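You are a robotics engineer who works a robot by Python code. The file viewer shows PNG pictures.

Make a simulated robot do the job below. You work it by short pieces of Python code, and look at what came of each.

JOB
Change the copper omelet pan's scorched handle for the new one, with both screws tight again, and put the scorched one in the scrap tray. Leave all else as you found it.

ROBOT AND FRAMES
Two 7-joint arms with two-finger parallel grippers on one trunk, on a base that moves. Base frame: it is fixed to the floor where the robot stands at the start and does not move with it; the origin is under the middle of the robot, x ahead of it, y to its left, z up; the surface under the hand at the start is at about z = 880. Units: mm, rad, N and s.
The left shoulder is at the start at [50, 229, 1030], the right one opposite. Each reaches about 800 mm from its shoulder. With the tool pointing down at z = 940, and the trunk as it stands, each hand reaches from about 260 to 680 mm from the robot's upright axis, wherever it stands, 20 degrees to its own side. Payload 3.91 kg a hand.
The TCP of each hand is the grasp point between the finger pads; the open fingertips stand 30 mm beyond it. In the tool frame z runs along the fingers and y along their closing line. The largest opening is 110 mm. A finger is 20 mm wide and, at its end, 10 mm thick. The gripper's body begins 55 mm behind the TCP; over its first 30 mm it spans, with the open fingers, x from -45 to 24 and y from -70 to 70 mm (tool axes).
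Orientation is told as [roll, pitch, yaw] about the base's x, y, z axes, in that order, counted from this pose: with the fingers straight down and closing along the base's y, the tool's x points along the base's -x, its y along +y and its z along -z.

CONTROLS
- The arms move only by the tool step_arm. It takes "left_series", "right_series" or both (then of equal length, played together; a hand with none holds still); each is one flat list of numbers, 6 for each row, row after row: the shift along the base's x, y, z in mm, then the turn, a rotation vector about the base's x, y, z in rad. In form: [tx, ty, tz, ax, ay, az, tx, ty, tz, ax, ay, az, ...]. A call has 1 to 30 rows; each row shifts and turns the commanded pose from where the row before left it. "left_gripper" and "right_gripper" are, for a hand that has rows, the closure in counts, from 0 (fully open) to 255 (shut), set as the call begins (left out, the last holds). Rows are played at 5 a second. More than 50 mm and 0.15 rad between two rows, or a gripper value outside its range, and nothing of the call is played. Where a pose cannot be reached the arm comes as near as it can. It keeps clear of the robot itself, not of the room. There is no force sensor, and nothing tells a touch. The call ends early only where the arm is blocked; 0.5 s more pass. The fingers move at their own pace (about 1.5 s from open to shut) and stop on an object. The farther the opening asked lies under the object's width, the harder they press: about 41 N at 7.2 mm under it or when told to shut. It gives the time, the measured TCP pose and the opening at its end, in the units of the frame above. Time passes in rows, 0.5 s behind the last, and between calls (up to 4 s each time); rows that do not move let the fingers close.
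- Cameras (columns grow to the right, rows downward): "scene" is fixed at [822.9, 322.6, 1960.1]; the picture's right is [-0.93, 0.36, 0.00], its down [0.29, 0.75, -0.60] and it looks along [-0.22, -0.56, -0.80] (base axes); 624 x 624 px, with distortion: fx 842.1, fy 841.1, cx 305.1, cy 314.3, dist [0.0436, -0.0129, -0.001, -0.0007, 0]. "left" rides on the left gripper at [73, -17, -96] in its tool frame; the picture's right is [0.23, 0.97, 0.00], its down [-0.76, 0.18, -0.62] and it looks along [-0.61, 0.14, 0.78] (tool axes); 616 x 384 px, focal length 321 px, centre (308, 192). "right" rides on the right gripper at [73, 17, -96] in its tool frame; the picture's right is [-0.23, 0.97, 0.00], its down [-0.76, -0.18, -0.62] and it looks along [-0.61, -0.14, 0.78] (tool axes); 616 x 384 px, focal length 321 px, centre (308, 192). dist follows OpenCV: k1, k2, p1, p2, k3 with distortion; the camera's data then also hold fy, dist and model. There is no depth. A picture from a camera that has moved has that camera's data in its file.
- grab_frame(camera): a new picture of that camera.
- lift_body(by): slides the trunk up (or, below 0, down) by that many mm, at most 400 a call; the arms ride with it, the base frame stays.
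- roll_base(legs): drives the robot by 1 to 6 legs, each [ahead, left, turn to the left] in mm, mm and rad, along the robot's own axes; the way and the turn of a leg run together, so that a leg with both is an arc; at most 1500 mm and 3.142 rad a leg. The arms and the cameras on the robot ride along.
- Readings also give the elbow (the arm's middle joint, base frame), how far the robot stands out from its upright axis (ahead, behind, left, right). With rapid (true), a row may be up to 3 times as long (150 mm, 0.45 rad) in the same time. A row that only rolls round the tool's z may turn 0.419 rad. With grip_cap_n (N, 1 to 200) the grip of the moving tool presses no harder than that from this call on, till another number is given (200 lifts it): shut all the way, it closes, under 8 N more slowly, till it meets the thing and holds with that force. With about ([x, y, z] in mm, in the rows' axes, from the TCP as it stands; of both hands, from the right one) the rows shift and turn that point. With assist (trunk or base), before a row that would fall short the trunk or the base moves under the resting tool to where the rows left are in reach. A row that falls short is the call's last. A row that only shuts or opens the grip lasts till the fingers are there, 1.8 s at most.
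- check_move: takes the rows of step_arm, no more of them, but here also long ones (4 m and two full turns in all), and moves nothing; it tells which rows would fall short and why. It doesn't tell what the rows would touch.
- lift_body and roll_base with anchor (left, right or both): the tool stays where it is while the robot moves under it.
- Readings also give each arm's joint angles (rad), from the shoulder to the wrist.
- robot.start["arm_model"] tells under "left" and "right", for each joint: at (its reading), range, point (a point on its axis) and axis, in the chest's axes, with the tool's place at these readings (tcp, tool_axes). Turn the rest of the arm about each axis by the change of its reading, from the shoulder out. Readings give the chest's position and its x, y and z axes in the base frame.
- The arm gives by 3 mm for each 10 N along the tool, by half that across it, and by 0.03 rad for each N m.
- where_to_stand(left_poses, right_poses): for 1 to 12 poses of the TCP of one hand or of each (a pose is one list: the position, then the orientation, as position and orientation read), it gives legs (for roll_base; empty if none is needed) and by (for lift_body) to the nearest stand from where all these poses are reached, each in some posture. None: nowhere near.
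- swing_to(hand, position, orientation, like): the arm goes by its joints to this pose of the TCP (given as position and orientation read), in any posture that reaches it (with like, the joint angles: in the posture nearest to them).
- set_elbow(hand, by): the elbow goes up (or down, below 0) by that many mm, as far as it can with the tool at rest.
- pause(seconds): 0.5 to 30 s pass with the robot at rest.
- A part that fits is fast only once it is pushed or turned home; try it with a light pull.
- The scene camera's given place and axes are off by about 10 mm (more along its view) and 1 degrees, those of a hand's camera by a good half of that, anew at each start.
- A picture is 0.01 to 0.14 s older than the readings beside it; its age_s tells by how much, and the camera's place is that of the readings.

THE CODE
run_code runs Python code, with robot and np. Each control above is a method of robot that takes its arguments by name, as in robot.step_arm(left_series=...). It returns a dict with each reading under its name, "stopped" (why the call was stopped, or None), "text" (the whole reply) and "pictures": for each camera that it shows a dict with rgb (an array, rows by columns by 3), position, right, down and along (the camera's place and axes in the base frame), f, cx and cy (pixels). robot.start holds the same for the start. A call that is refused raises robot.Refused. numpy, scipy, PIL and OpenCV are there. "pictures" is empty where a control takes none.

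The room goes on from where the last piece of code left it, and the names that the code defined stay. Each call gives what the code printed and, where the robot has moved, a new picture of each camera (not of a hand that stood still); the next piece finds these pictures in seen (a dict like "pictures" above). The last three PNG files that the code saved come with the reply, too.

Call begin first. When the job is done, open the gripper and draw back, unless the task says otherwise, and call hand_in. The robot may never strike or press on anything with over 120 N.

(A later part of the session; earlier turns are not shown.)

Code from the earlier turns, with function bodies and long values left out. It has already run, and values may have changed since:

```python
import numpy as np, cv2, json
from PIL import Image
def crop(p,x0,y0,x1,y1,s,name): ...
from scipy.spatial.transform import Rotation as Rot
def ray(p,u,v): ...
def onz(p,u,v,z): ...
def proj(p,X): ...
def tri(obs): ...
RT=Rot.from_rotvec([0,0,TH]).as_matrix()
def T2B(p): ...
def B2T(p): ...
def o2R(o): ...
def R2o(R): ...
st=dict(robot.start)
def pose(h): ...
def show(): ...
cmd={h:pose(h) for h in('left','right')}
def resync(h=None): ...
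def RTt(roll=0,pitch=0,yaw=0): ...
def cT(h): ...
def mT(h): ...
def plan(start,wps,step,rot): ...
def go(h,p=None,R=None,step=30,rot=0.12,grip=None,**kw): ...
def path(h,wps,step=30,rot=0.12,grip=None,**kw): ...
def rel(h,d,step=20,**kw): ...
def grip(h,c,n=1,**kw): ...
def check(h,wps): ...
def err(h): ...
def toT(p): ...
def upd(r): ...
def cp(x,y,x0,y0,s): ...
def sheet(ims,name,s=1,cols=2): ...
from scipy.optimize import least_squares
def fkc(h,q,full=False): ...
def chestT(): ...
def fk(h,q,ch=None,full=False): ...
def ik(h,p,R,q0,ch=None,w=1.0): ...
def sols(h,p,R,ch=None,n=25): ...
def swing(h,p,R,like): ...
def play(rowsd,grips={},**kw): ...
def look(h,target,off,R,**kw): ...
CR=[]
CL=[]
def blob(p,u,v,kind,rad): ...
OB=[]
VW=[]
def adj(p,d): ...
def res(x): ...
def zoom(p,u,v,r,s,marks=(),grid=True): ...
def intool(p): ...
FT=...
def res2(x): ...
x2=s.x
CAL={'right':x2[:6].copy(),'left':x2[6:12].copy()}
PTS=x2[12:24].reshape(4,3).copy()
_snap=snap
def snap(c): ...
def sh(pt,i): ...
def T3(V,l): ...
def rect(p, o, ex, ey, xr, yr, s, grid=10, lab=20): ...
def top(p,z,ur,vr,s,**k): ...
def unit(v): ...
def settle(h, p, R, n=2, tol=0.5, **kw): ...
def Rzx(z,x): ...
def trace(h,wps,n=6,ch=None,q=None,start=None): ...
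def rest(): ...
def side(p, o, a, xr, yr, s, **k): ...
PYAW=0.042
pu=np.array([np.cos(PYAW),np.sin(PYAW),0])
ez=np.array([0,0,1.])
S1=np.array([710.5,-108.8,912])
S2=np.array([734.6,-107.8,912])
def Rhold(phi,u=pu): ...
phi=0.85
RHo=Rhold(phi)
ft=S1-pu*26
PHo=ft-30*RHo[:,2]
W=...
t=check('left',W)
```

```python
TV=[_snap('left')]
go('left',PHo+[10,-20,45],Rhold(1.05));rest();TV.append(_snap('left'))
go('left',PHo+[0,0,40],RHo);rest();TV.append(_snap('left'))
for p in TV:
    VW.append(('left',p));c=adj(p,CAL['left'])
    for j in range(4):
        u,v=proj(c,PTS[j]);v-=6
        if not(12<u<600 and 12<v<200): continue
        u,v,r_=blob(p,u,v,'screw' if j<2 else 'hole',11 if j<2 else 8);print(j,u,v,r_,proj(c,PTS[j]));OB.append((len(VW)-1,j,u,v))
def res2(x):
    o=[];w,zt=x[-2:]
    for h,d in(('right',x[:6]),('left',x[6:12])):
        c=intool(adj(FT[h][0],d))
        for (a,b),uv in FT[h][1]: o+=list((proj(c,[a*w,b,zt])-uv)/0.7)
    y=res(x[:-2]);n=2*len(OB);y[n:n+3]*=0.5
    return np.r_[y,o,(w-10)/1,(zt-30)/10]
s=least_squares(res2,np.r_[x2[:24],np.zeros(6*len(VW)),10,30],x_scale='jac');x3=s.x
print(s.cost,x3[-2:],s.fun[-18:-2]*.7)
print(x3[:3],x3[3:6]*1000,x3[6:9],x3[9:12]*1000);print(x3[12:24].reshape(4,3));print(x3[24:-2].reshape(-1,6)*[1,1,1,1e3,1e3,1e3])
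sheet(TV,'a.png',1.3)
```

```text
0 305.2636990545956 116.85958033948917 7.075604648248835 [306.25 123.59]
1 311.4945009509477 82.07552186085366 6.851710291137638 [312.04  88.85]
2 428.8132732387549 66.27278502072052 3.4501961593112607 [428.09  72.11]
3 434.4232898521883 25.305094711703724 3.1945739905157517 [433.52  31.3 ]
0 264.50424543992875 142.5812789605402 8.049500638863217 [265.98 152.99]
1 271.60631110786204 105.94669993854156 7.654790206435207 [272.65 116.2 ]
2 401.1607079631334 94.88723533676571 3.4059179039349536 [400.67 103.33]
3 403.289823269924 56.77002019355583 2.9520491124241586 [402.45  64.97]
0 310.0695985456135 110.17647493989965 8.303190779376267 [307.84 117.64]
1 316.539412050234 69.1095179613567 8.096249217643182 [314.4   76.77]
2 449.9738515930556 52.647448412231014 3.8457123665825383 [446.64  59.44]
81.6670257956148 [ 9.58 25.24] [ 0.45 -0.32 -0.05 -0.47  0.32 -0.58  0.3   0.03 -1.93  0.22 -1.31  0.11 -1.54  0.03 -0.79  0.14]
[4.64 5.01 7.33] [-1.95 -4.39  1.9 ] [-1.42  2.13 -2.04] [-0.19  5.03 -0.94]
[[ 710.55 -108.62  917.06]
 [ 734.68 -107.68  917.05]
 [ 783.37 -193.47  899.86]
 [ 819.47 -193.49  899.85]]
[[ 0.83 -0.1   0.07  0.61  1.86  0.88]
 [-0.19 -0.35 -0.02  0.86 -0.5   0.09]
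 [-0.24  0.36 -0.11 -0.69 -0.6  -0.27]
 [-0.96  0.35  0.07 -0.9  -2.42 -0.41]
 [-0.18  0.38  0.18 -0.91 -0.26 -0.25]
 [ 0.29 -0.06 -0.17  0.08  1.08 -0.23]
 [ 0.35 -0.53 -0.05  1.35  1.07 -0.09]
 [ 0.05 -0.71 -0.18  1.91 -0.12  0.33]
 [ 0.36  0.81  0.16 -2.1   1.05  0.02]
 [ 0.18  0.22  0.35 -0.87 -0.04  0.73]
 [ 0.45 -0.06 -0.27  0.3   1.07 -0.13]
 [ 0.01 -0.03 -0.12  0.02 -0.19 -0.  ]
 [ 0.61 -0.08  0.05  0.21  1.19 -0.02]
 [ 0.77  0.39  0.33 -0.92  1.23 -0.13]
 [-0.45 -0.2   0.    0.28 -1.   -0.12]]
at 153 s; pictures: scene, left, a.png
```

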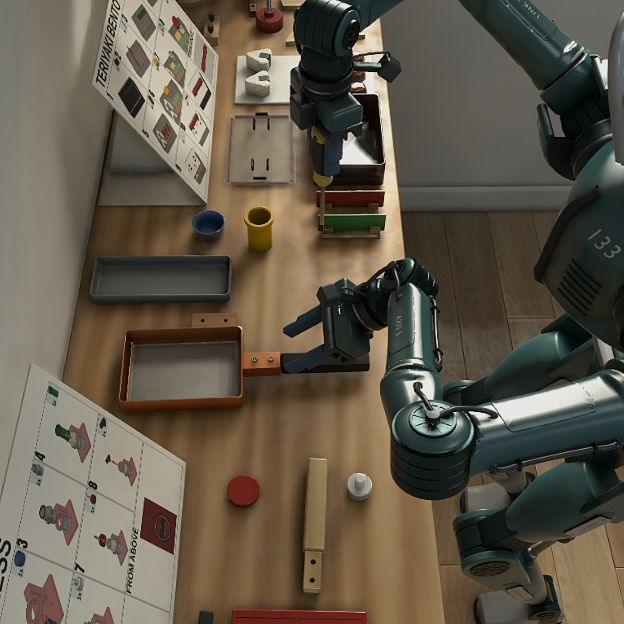

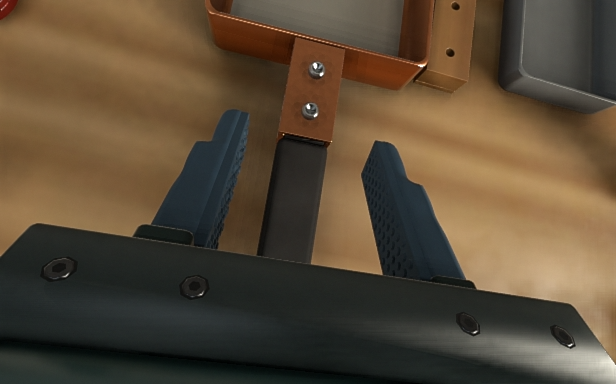

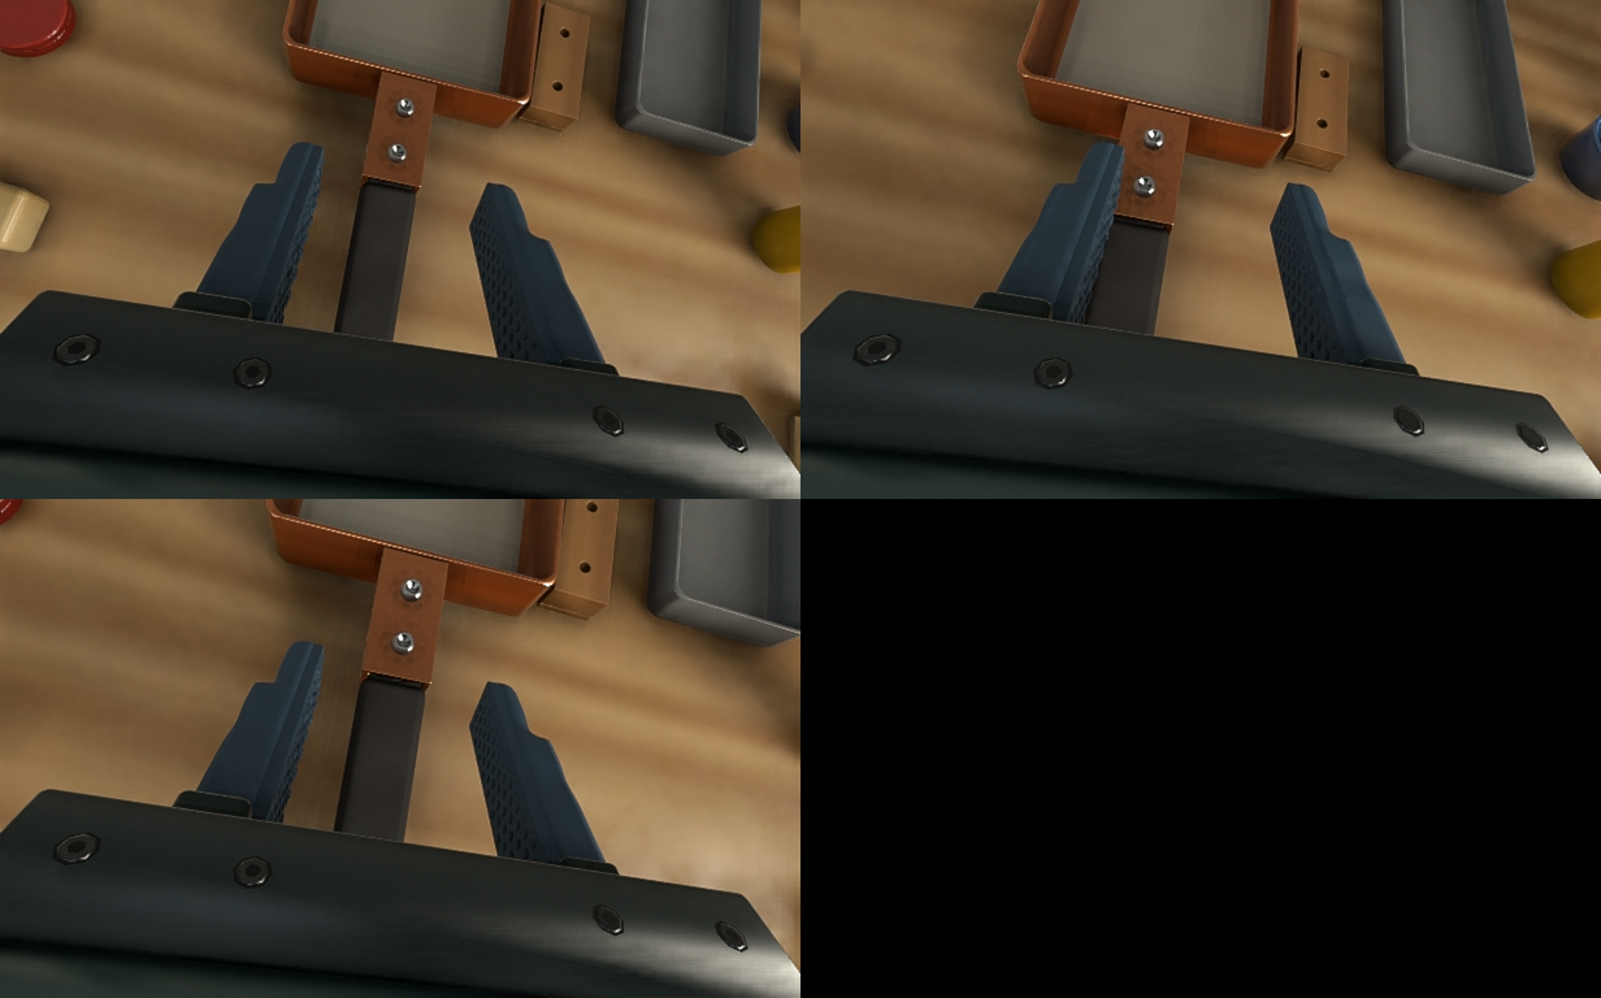

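```python
CAL={'right':x3[:6].copy(),'left':x3[6:12].copy()};PTS=x3[12:24].reshape(4,3).copy()
S1,S2=PTS[0].copy(),PTS[1].copy()
CRc=[adj(p,CAL['right']) for p in CR];CLc=[adj(p,CAL['left']) for p in CL]
for h,V in(('right',CRc[0]),('left',CLc[0])):
    c=intool(V);print(h,c['position'],c['along'])
PHo=S1-pu*43.5;PHo[2]=916.5
print(settle('left',PHo,RHo,step=10,n=1));rest();H2=snap('left')
def findscrew(p,X,rad=12):
    u,v=proj(p,X);u,v,r_=blob(p,u,v,'screw',rad);return onz(p,u,v,X[2]),(u,v),r_
print(findscrew(H2,S1),findscrew(H2,S2))
t,R=H2['tool'];print('screw in tool',R.T@(findscrew(H2,S1)[0]-t),R.T@(findscrew(H2,S2)[0]-t))
```

```text
right [ 64.86  17.84 -93.27] [-0.61 -0.15  0.78]
left [ 72.32 -18.32 -99.93] [-0.61  0.15  0.78]
(array([-1.1,  0.6, -0.6]), [-0.0011, -0.0051, -0.0069])
(array([ 709.99, -107.44,  917.06]), (np.float64(324.99128766411803), np.float64(83.60620137913595)), np.float64(10.461446615394532)) (array([ 734.36, -106.61,  917.05]), (np.float64(333.7879370205001), np.float64(31.842662058714314)), np.float64(10.254284049375544))
screw in tool [27.85 -1.34 31.29] [44.03 -0.98 49.54]
at 155 s; pictures: scene, left
```

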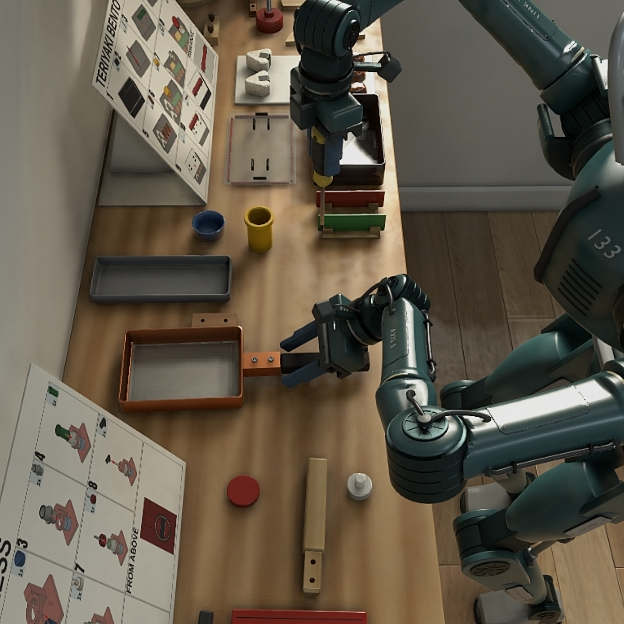

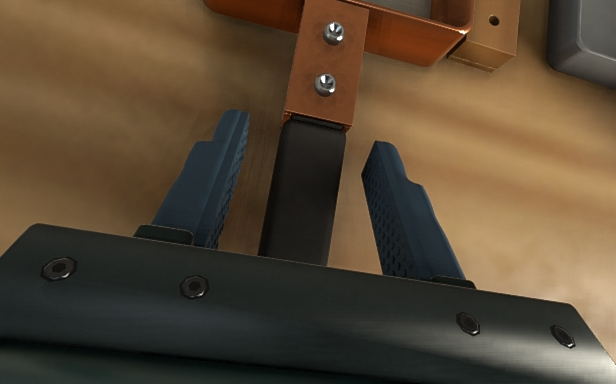

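```python
rel('left',[0,1.0,0]);grip('left',255,n=6);H3=snap('left');print(findscrew(H3,S1),findscrew(H3,S2))
TIP=np.array([-1.2,1.15,168.])
def sdpose(tip,yaw):
    R=RTt(0,0,yaw);return np.array(tip,float)-R@TIP,R
def tipnow():
    p,R=mT('right');return p+R@TIP
path('right',[sdpose(S1+[0,-60,80],0.0),sdpose(S1+[0,0,40],0.0)])
go('right',*sdpose(S1+[0,0,12],0.0),step=10);rest();show();print(tipnow())
def both(target=None,name='a.png',rl=50,rr=30):
    l=snap('left');r_=snap('right');t=tipnow();target=t if target is None else target
    a=zoom(l,*proj(l,target),rl,700//(2*rl),[proj(l,t),(*proj(l,target),(255,0,255))]);b=zoom(r_,*proj(r_,target),rr,700//(2*rr),[proj(r_,t),(*proj(r_,target),(255,0,255))])
    a=cv2.resize(a,(700,700));b=cv2.resize(b,(700,700))
    if name: sheet([a,b],name)
    return l,r_,a,b
l,r_,_,_=both(S1)
```

```text
(array([ 709.77, -107.37,  917.06]), (np.float64(324.74102505153206), np.float64(83.79871606301461)), np.float64(10.508668019181558)) (array([ 733.94, -106.56,  917.05]), (np.float64(333.40460918857514), np.float64(32.09534573890673)), np.float64(10.280017557728536))
left T [ 667.84 -110.96  918.2 ] rpyT [-0.0, 0.847, -3.099] open 27.0 q [1.543, 0.323, -1.923, 1.944, 0.562, -1.45, -1.243] elbT [ 531.87  167.35 1142.2 ]
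right T [ 711.07 -108.54 1093.4 ] rpyT [-0.004, 0.003, 0.003] open 32.8 q [1.977, -0.049, -1.868, 0.937, 2.082, -1.578, 0.922] elbT [ 514.99 -338.31 1276.2 ]
t 160.5 baseT [ 180.1  -141.83] -0.003 chest [117.2, -194.7, 1156.3] out [578.0, 295.0, 370.0, 295.0]
[ 711.76 -108.06  925.39]
at 161 s; pictures: scene, right, left, a.png
```

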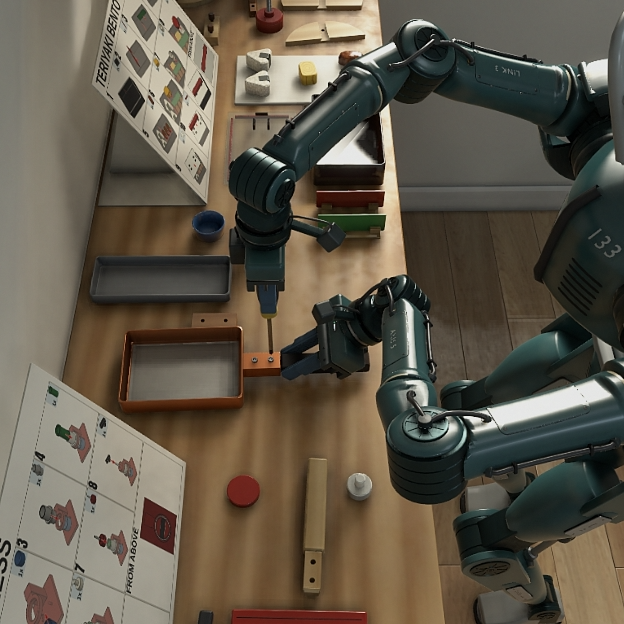

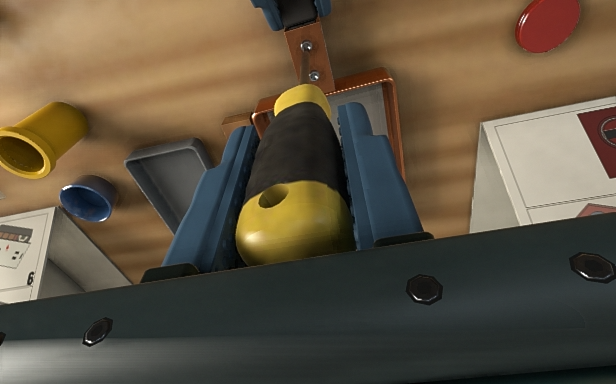

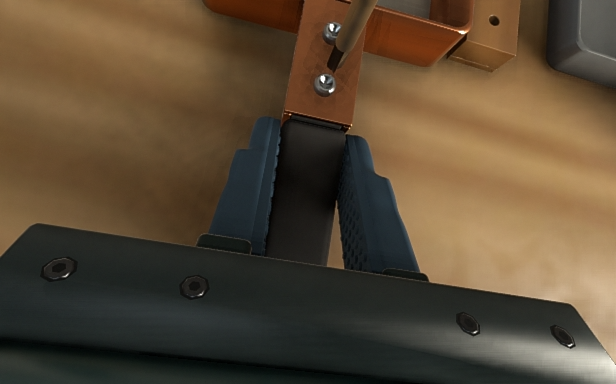

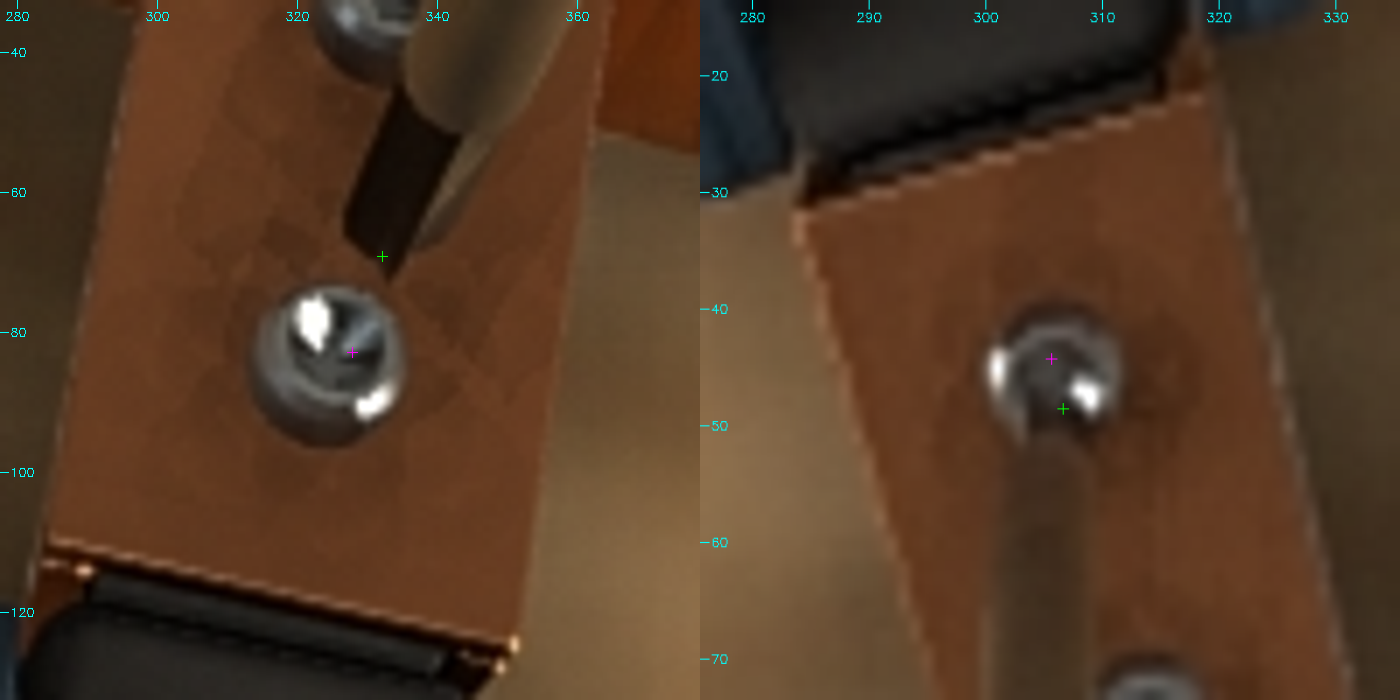

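```python
def sideviews(l,r_,X,name='a.png',zr=(-45,15),s=16):
    ims=[]
    for p in(l,r_):
        im,n=side(p,X,[0,0,-1],zr,(-12,12),s,grid=2,lab=4);ims.append(np.ascontiguousarray(im));print('n',n)
    sheet(ims,name,cols=1)
Xl=findscrew(l,S1)[0];Xr=findscrew(r_,S1,8)[0];print(Xl,Xr)
ims=[]
for p,X in((l,Xl),(r_,Xr)):
    im,n=side(p,X,[0,0,-1],(-65,15),(-12,12),16,grid=2,lab=4);ims.append(im);print('n',n)
sheet(ims,'a.png',cols=1)
```

```text
[ 709.82 -107.39  917.06] [ 711.64 -108.77  917.06]
n [-0.21 -0.98 -0.  ]
n [-0.27 -0.96 -0.  ]
at 161 s; pictures: a.png
```

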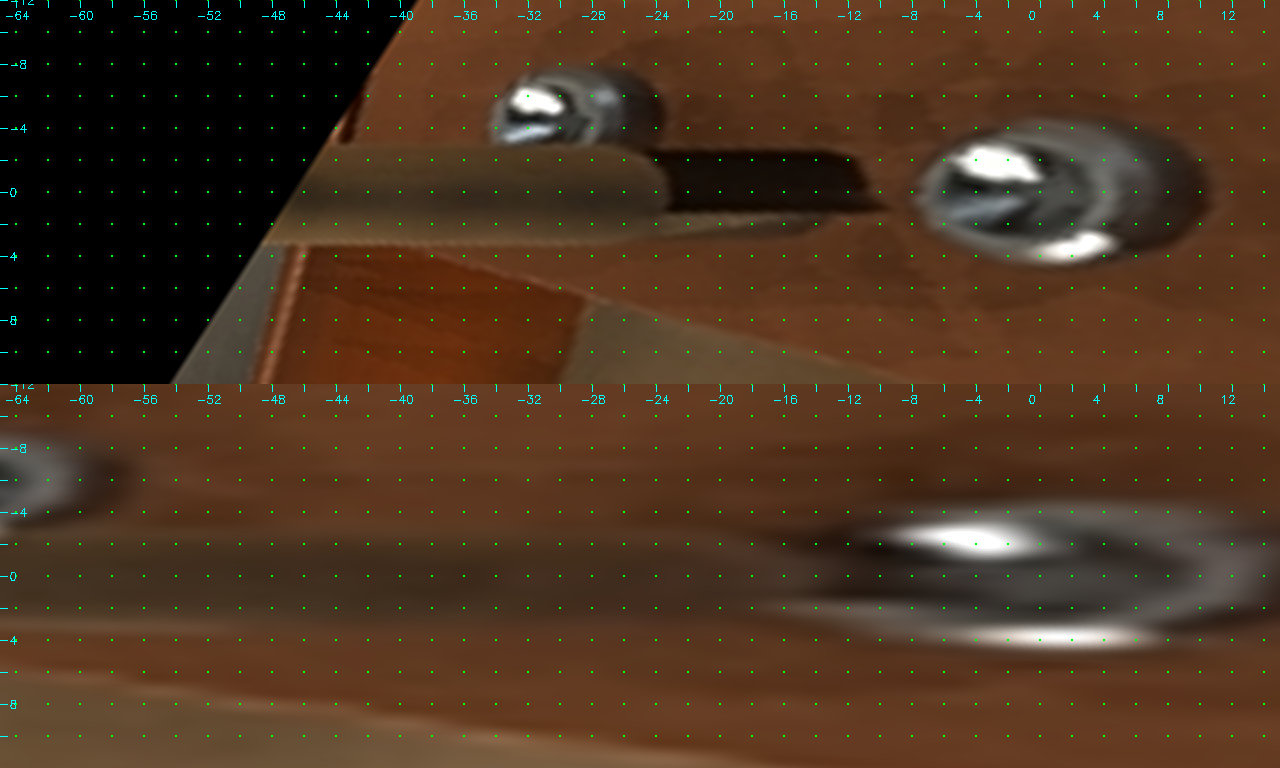

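```python
cur={'tip':S1+[0,0,12],'yaw':0.0}
def sdrows(tip,yaw,step=10,rot=0.3):
    t0,y0=cur['tip'],cur['yaw'];tip=np.array(tip,float)
    n=max(1,int(np.ceil(max(np.linalg.norm(tip-t0)/step,abs(yaw-y0)/rot)-1e-9)))
    p,R=cmd['right'];rows=[]
    for i in range(1,n+1):
        p2,R2=sdpose(t0+(tip-t0)*i/n,y0+(yaw-y0)*i/n);p2=T2B(p2);R2=RT@R2
        rows.append(np.r_[p2-p,Rot.from_matrix(R2@R.T).as_rotvec()]);p,R=p2,R2
    return rows
def sdgo(tip=None,yaw=None,step=10,rot=0.14,**kw):
    tip=cur['tip'] if tip is None else np.array(tip,float);yaw=cur['yaw'] if yaw is None else yaw
    r=play({'right':sdrows(tip,yaw,step,rot)},**kw);cur['tip']=tip.copy();cur['yaw']=yaw
    return r
def sdinfo(tag=''):
    p,R=mT('right');print(tag,'cmd',cur['tip'],round(cur['yaw'],2),'tip',tipnow(),'dif',tipnow()-cur['tip'],'tilt',(R[:2,2]*1000).round(0),'dyaw',round(err('right')[1][2],3),'chest z',st['chest position'][2],'q7',st['right_joint angles'][6])
sdinfo()
sdgo(yaw=-0.7);sdinfo()
sdgo(yaw=-1.4);sdinfo();rest();sdinfo()
def sv(X,name='a.png',zr=(-50,15)):
    l=snap('left');r_=snap('right');ims=[]
    for p,rad in((l,12),(r_,8)):
        im,n=side(p,X[0] if p is l else X[1],[0,0,-1],zr,(-10,10),16,grid=2,lab=4);ims.append(im);print('n',n)
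    sheet(ims,name,cols=1);return l,r_
l=snap('left');r_=snap('right');Xr=findscrew(r_,S1,8)[0];print(Xr)
l,r_=sv((Xl,Xr))
```

```text
cmd [ 710.55 -108.62  929.06] 0.0 tip [ 711.76 -108.06  925.39] dif [ 1.22  0.56 -3.67] tilt [-3. -4.] dyaw 0.003 chest z 1156.3 q7 0.922
 cmd [ 710.55 -108.62  929.06] -0.7 tip [ 711.67 -107.96  928.4 ] dif [ 1.12  0.66 -0.66] tilt [2. 1.] dyaw -0.002 chest z 1156.0 q7 1.602
 cmd [ 710.55 -108.62  929.06] -1.4 tip [ 711.84 -106.9   926.8 ] dif [ 1.29  1.72 -2.26] tilt [-1.  2.] dyaw -0.004 chest z 1156.5 q7 2.274
 cmd [ 710.55 -108.62  929.06] -1.4 tip [ 711.51 -107.7   928.  ] dif [ 0.96  0.93 -1.06] tilt [-2.  1.] dyaw 0.0 chest z 1156.5 q7 2.271
[ 711.97 -107.49  917.06]
n [-0.21 -0.98 -0.  ]
n [-1.   0.1  0. ]
at 164 s; pictures: scene, right, a.png
```

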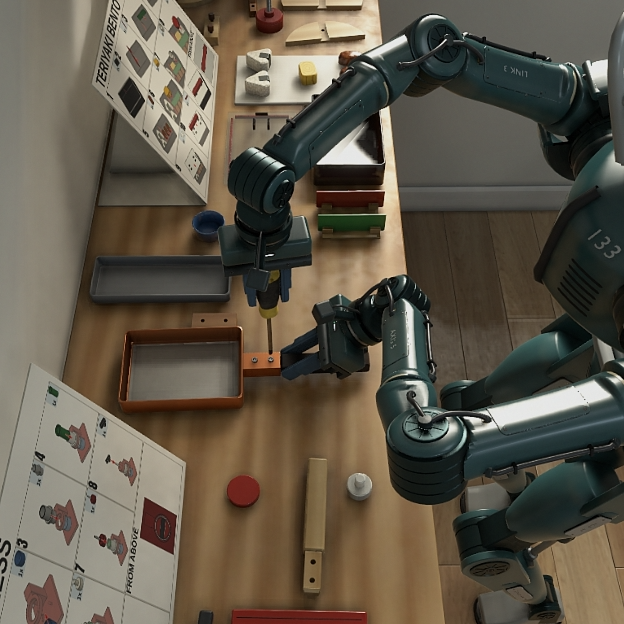

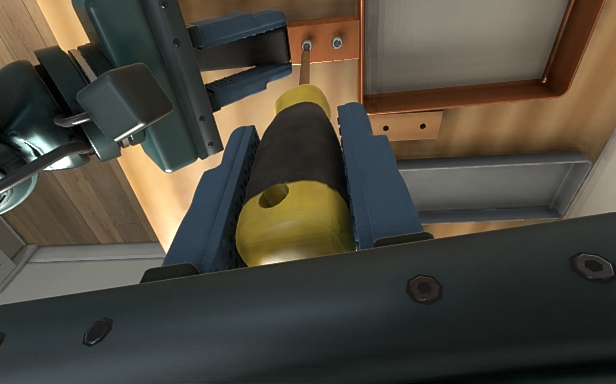

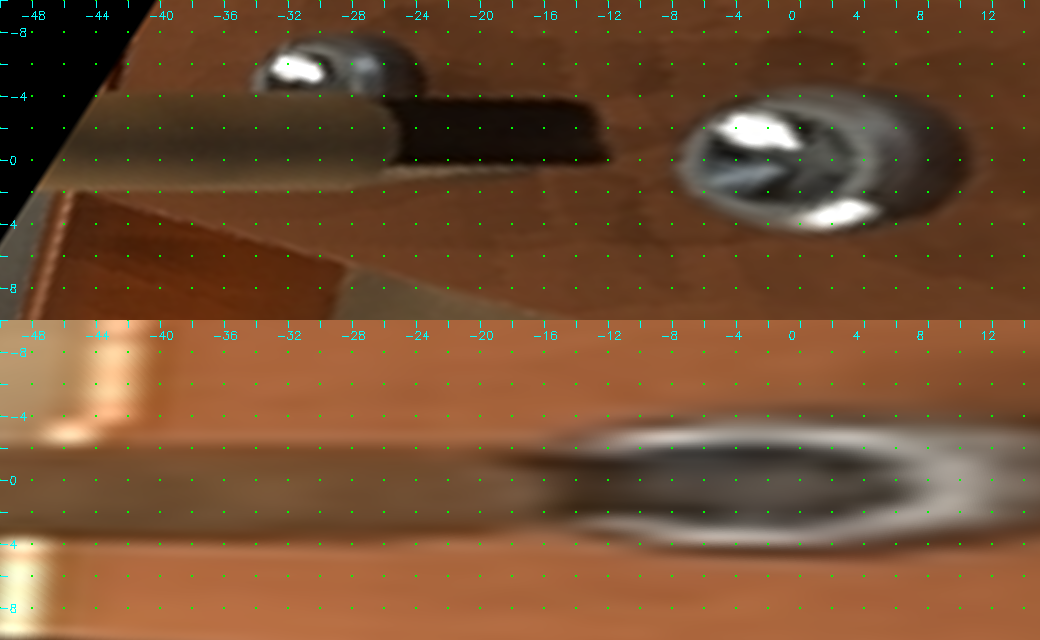

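```python
c1=np.array([710.9,-109.7])
for z in(923,920,918,916,914,912):
    sdgo([*c1,z],step=3);rest();sdinfo(z)
    if tipnow()[2]-z>2.5: break
l,r_=sv((Xl,Xr));both(S1,'b.png');show()
```

```text
923 cmd [ 710.9 -109.7  923. ] -1.4 tip [ 711.18 -109.96  921.3 ] dif [ 0.28 -0.26 -1.7 ] tilt [-2.  1.] dyaw 0.0 chest z 1156.5 q7 2.274
920 cmd [ 710.9 -109.7  920. ] -1.4 tip [ 711.08 -109.68  919.6 ] dif [ 0.18  0.02 -0.4 ] tilt [-2.  1.] dyaw 0.0 chest z 1156.5 q7 2.278
918 cmd [ 710.9 -109.7  918. ] -1.4 tip [ 711.98 -110.08  917.  ] dif [ 1.08 -0.38 -1.  ] tilt [-2.  1.] dyaw 0.0 chest z 1156.5 q7 2.279
916 cmd [ 710.9 -109.7  916. ] -1.4 tip [ 710.89 -108.89  914.5 ] dif [-0.01  0.81 -1.5 ] tilt [-2.  1.] dyaw 0.0 chest z 1156.5 q7 2.281
914 cmd [ 710.9 -109.7  914. ] -1.4 tip [ 710.66 -108.87  913.1 ] dif [-0.24  0.83 -0.9 ] tilt [-2.  1.] dyaw 0.0 chest z 1156.5 q7 2.283
912 cmd [ 710.9 -109.7  912. ] -1.4 tip [ 711.01 -108.67  912.9 ] dif [0.11 1.03 0.9 ] tilt [-1.  3.] dyaw -0.0 chest z 1156.5 q7 2.283
n [-0.21 -0.98 -0.  ]
n [-1.   0.1  0. ]
left T [ 667.84 -110.96  918.2 ] rpyT [0.0, 0.847, -3.097] open 27.0 q [1.545, 0.323, -1.922, 1.944, 0.564, -1.45, -1.244] elbT [ 529.3   168.51 1138.3 ]
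right T [ 709.76 -108.18 1080.9 ] rpyT [0.0, 0.003, -1.4] open 32.7 q [2.035, -0.075, -2.033, 0.953, 2.236, -1.478, 2.283] elbT [ 506.81 -330.81 1286.8 ]
t 170.3 baseT [ 180.1  -141.83] -0.003 chest [118.2, -196.7, 1156.5] out [590.0, 295.0, 371.0, 295.0]
at 170 s; pictures: scene, right, a.png, b.png
```

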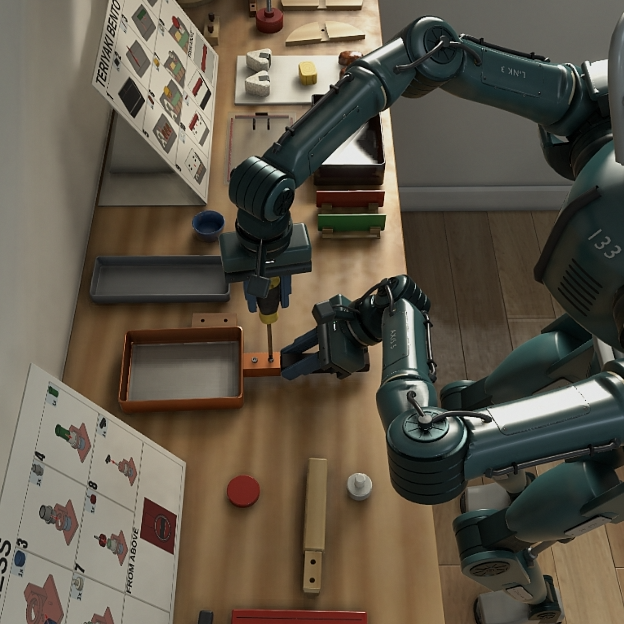

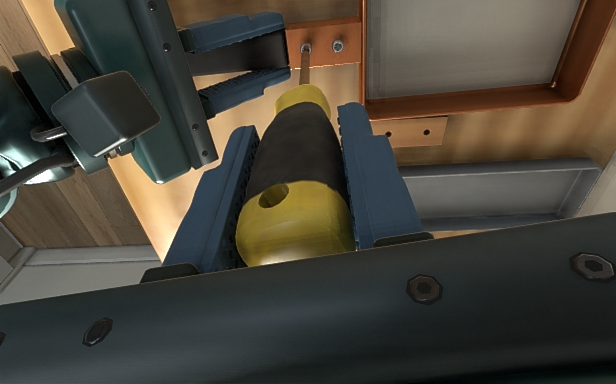

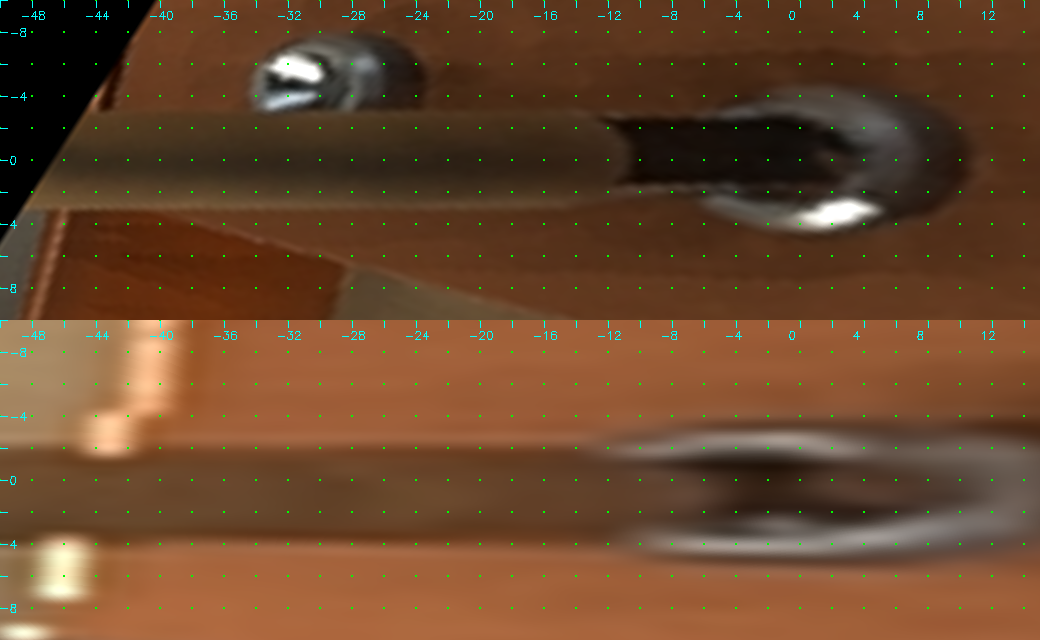

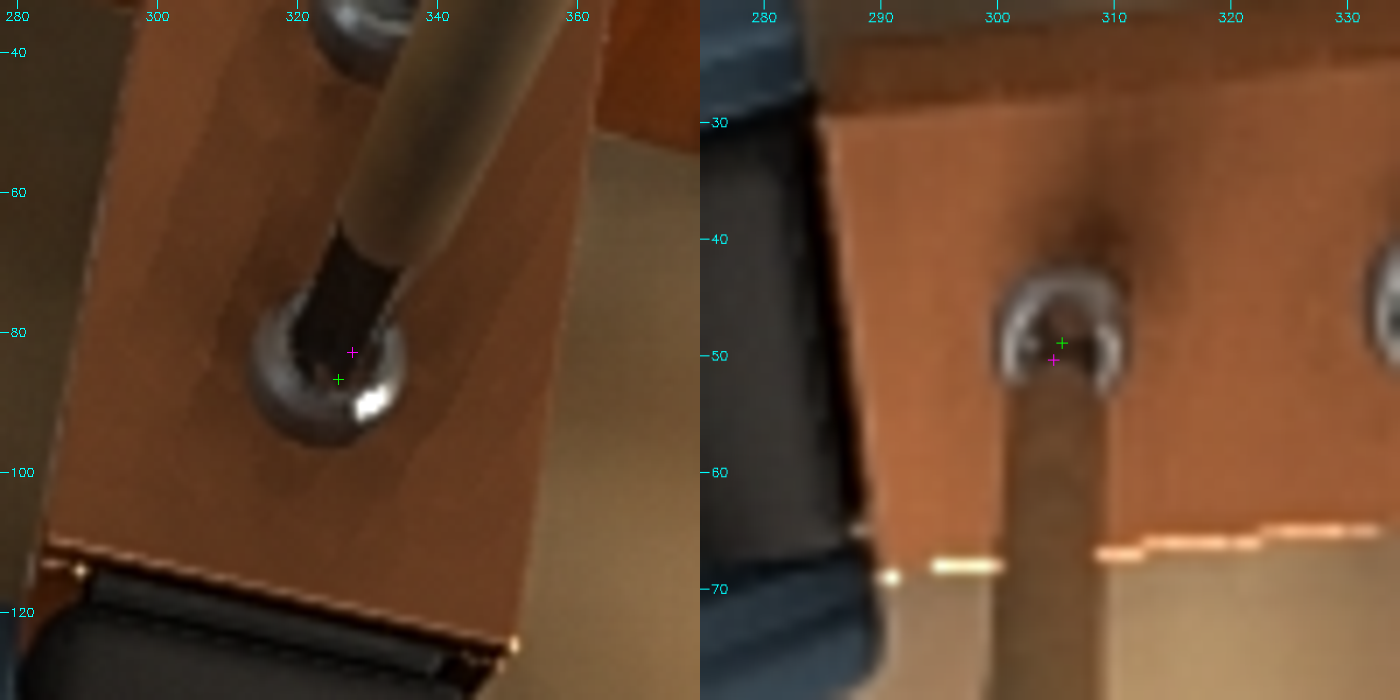

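```python
c1=np.array([710.8,-109.1])
sdgo([*c1,910.5],step=3);sdinfo()
def lz(X=None,r=30,s=8):
    l=snap('left');X=Xl if X is None else X;return zoom(l,*proj(l,X),r,s)
ims=[lz()]
for y in(-1.1,-0.8,-0.4,0.17,0.96):
    sdgo(yaw=y,rot=0.1);sdinfo();ims.append(lz())
sheet(ims,'a.png',cols=3);show()
```

```text
cmd [ 710.8 -109.1  910.5] -1.4 tip [ 710.8  -108.85  912.9 ] dif [0.   0.25 2.4 ] tilt [-2. -1.] dyaw -0.0 chest z 1156.6 q7 2.283
 cmd [ 710.8 -109.1  910.5] -1.1 tip [ 710.85 -108.18  912.8 ] dif [0.05 0.92 2.3 ] tilt [0. 1.] dyaw -0.001 chest z 1156.2 q7 1.997
 cmd [ 710.8 -109.1  910.5] -0.8 tip [ 711.57 -109.37  913.1 ] dif [ 0.77 -0.27  2.6 ] tilt [-3.  1.] dyaw -0.006 chest z 1156.0 q7 1.709
 cmd [ 710.8 -109.1  910.5] -0.4 tip [ 711.88 -107.34  913.21] dif [1.08 1.76 2.71] tilt [ 5. -1.] dyaw -0.004 chest z 1156.0 q7 1.333
 cmd [ 710.8 -109.1  910.5] 0.17 tip [ 711.22 -106.74  912.51] dif [0.42 2.36 2.01] tilt [0. 6.] dyaw -0.015 chest z 1158.6 q7 0.789
 cmd [ 710.8 -109.1  910.5] 0.96 tip [ 710.98 -108.2   912.3 ] dif [0.18 0.9  1.8 ] tilt [0. 2.] dyaw -0.007 chest z 1155.4 q7 -0.002
left T [ 667.65 -111.04  918.2 ] rpyT [-0.0, 0.847, -3.099] open 27.0 q [1.545, 0.323, -1.922, 1.944, 0.564, -1.45, -1.244] elbT [ 531.12  164.82 1141.  ]
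right T [ 711.17 -110.21 1080.3 ] rpyT [0.001, -0.002, 0.953] open 32.7 q [1.915, -0.024, -1.789, 0.962, 1.981, -1.588, -0.002] elbT [ 521.69 -345.29 1254.4 ]
t 177.1 baseT [ 180.1  -141.83] -0.003 chest [118.7, -195.8, 1155.4] out [591.0, 295.0, 370.0, 295.0]
at 177 s; pictures: scene, right, a.png
```

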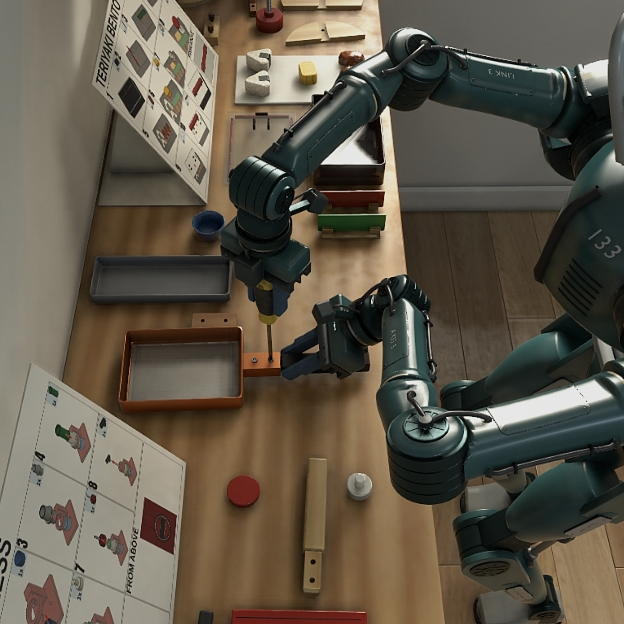

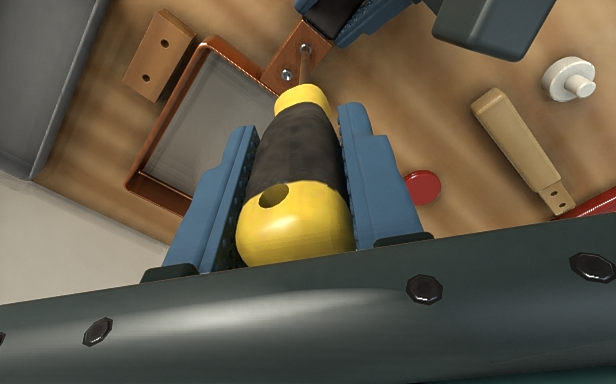

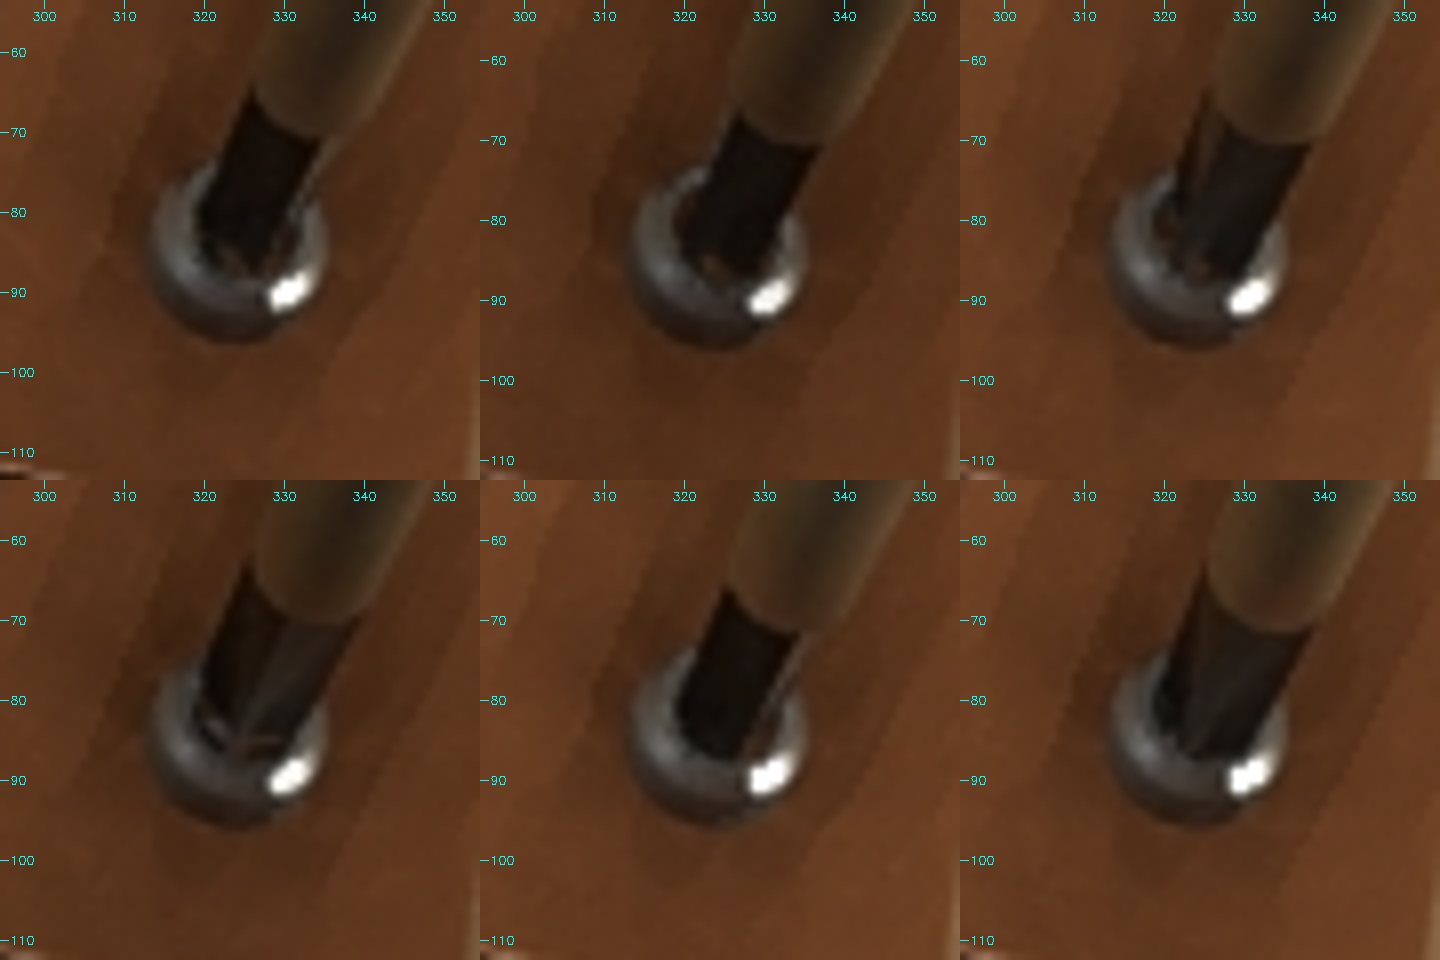

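```python
ims=[]
for y in(1.74,2.53,3.31):
    sdgo(yaw=y,rot=0.14);sdinfo();ims.append(lz())
sdgo([*c1,916],step=2);sdinfo();ims.append(lz())
sdgo([*c1,925],step=3);sdinfo();ims.append(lz())
ims.append(zoom(H3,*proj(H3,Xl),30,8))
sheet(ims,'a.png',cols=3);l=snap('left');print(findscrew(l,S1),findscrew(H3,S1))
```

```text
cmd [ 710.8 -109.1  910.5] 1.74 tip [ 709.9  -108.73  913.2 ] dif [-0.9   0.37  2.7 ] tilt [-1. -0.] dyaw -0.002 chest z 1156.8 q7 -0.782
 cmd [ 710.8 -109.1  910.5] 2.53 tip [ 710.5  -108.56  914.01] dif [-0.3   0.54  3.51] tilt [-3.  1.] dyaw -0.009 chest z 1156.3 q7 -1.564
 cmd [ 710.8 -109.1  910.5] 3.31 tip [ 712.97 -109.79  912.71] dif [ 2.17 -0.69  2.21] tilt [-3. -4.] dyaw -0.011 chest z 1157.6 q7 -2.335
 cmd [ 710.8 -109.1  916. ] 3.31 tip [ 711.45 -108.57  914.71] dif [ 0.65  0.53 -1.29] tilt [-0. -3.] dyaw 0.001 chest z 1159.6 q7 -2.34
 cmd [ 710.8 -109.1  925. ] 3.31 tip [ 711.33 -108.37  923.  ] dif [ 0.53  0.73 -2.  ] tilt [-1. -1.] dyaw 0.001 chest z 1159.4 q7 -2.347
(array([ 710.2 , -107.18,  917.06]), (np.float64(324.5327055094661), np.float64(82.79913317196166)), np.float64(10.531420796925811)) (array([ 709.77, -107.37,  917.06]), (np.float64(324.74102505153206), np.float64(83.79871606301461)), np.float64(10.508668019181558))
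at 184 s; pictures: scene, right, a.png
```

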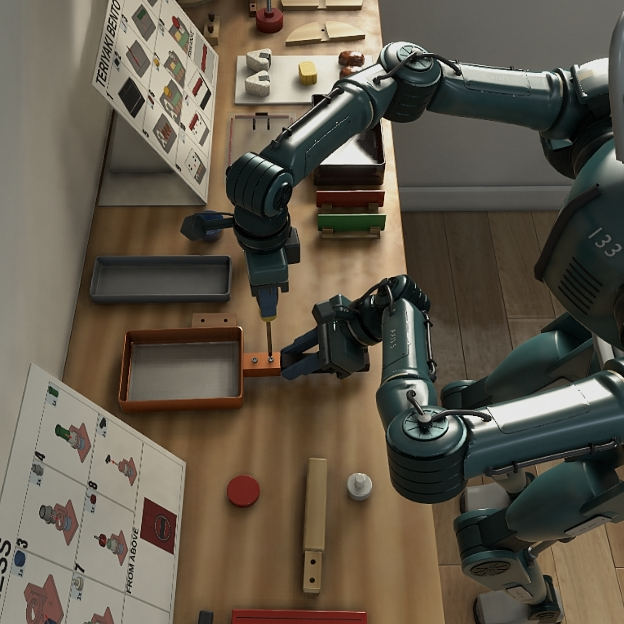

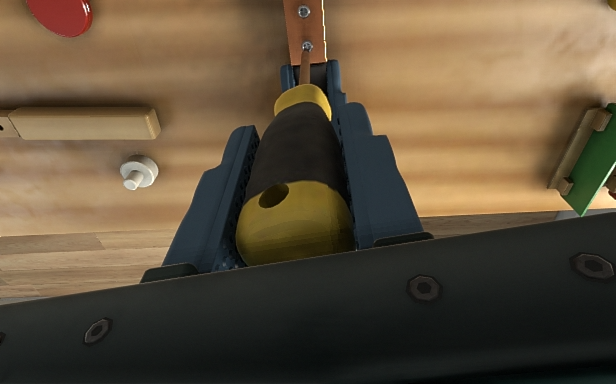

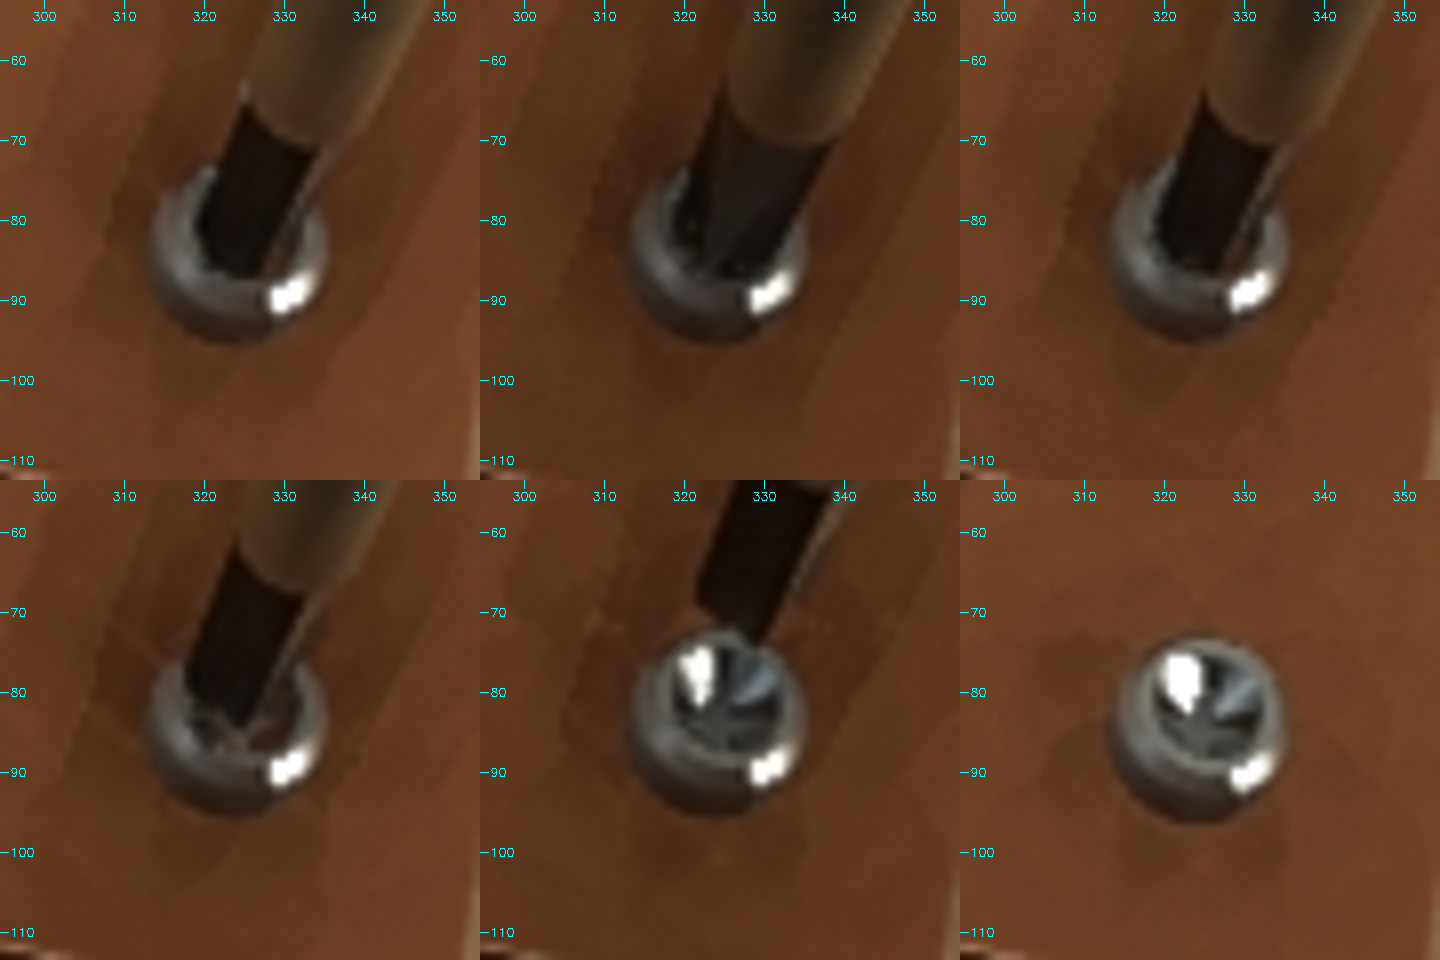

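```python
import time
def height(l,X0,guess,rad=12):
    # rise of the head over X0, from the left picture
    u,v=proj(l,X0+[0,0,guess]);u,v,r_=blob(l,u,v,'screw',rad)
    hs=np.arange(-5,40,0.05);d=[np.linalg.norm(proj(l,X0+[0,0,h])-[u,v]) for h in hs];i=int(np.argmin(d))
    return round(hs[i],2),round(d[i],2),round(r_,1)
YA,YB=-1.4,-1.4+1.5*np.pi
def stroke(c,z0,dirn=1,press=3.0,rise=0.0,lift=11,v=True):
    ya,yb=(YA,YB) if dirn>0 else (YB,YA)
    sdgo(yaw=ya,rot=0.145)
    sdgo([*c,z0+6],step=4);sdgo([*c,z0-press],step=2.5);a=tipnow()[2]
    sdgo([*c,z0-press+rise],yaw=yb,rot=0.145);b=tipnow();dy=err('right')[1][2]
    sdgo([*c,z0+rise+lift],step=3)
    if v: print('z in',round(a,1),'z end',round(b[2],1),'xy',b[:2],'dyaw',dy)
    return a,b,dy
hh=0.8;ims=[];t0=time.time()
for k in range(3):
    stroke(c1,913.5+hh,rise=0.8);l=snap('left');h=height(l,Xl,hh+0.8);print(k,h);hh=h[0];ims.append(zoom(l,*proj(l,Xl+[0,0,4]),30,8))
sheet(ims,'a.png',cols=3);print(time.time()-t0,st['t'])
```

```text
z in 913.1 z end 912.8 xy [ 711.81 -108.53] dyaw -0.0034
0 (np.float64(1.1), np.float64(1.2), np.float64(10.6))
z in 912.7 z end 914.6 xy [ 711.9  -109.46] dyaw -0.0094
1 (np.float64(1.8), np.float64(1.45), np.float64(10.6))
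z in 913.5 z end 913.8 xy [ 711.93 -108.2 ] dyaw -0.0074
2 (np.float64(2.25), np.float64(1.7), np.float64(10.7))
139.63002514839172 237.2
at 237 s; pictures: scene, a.png
```

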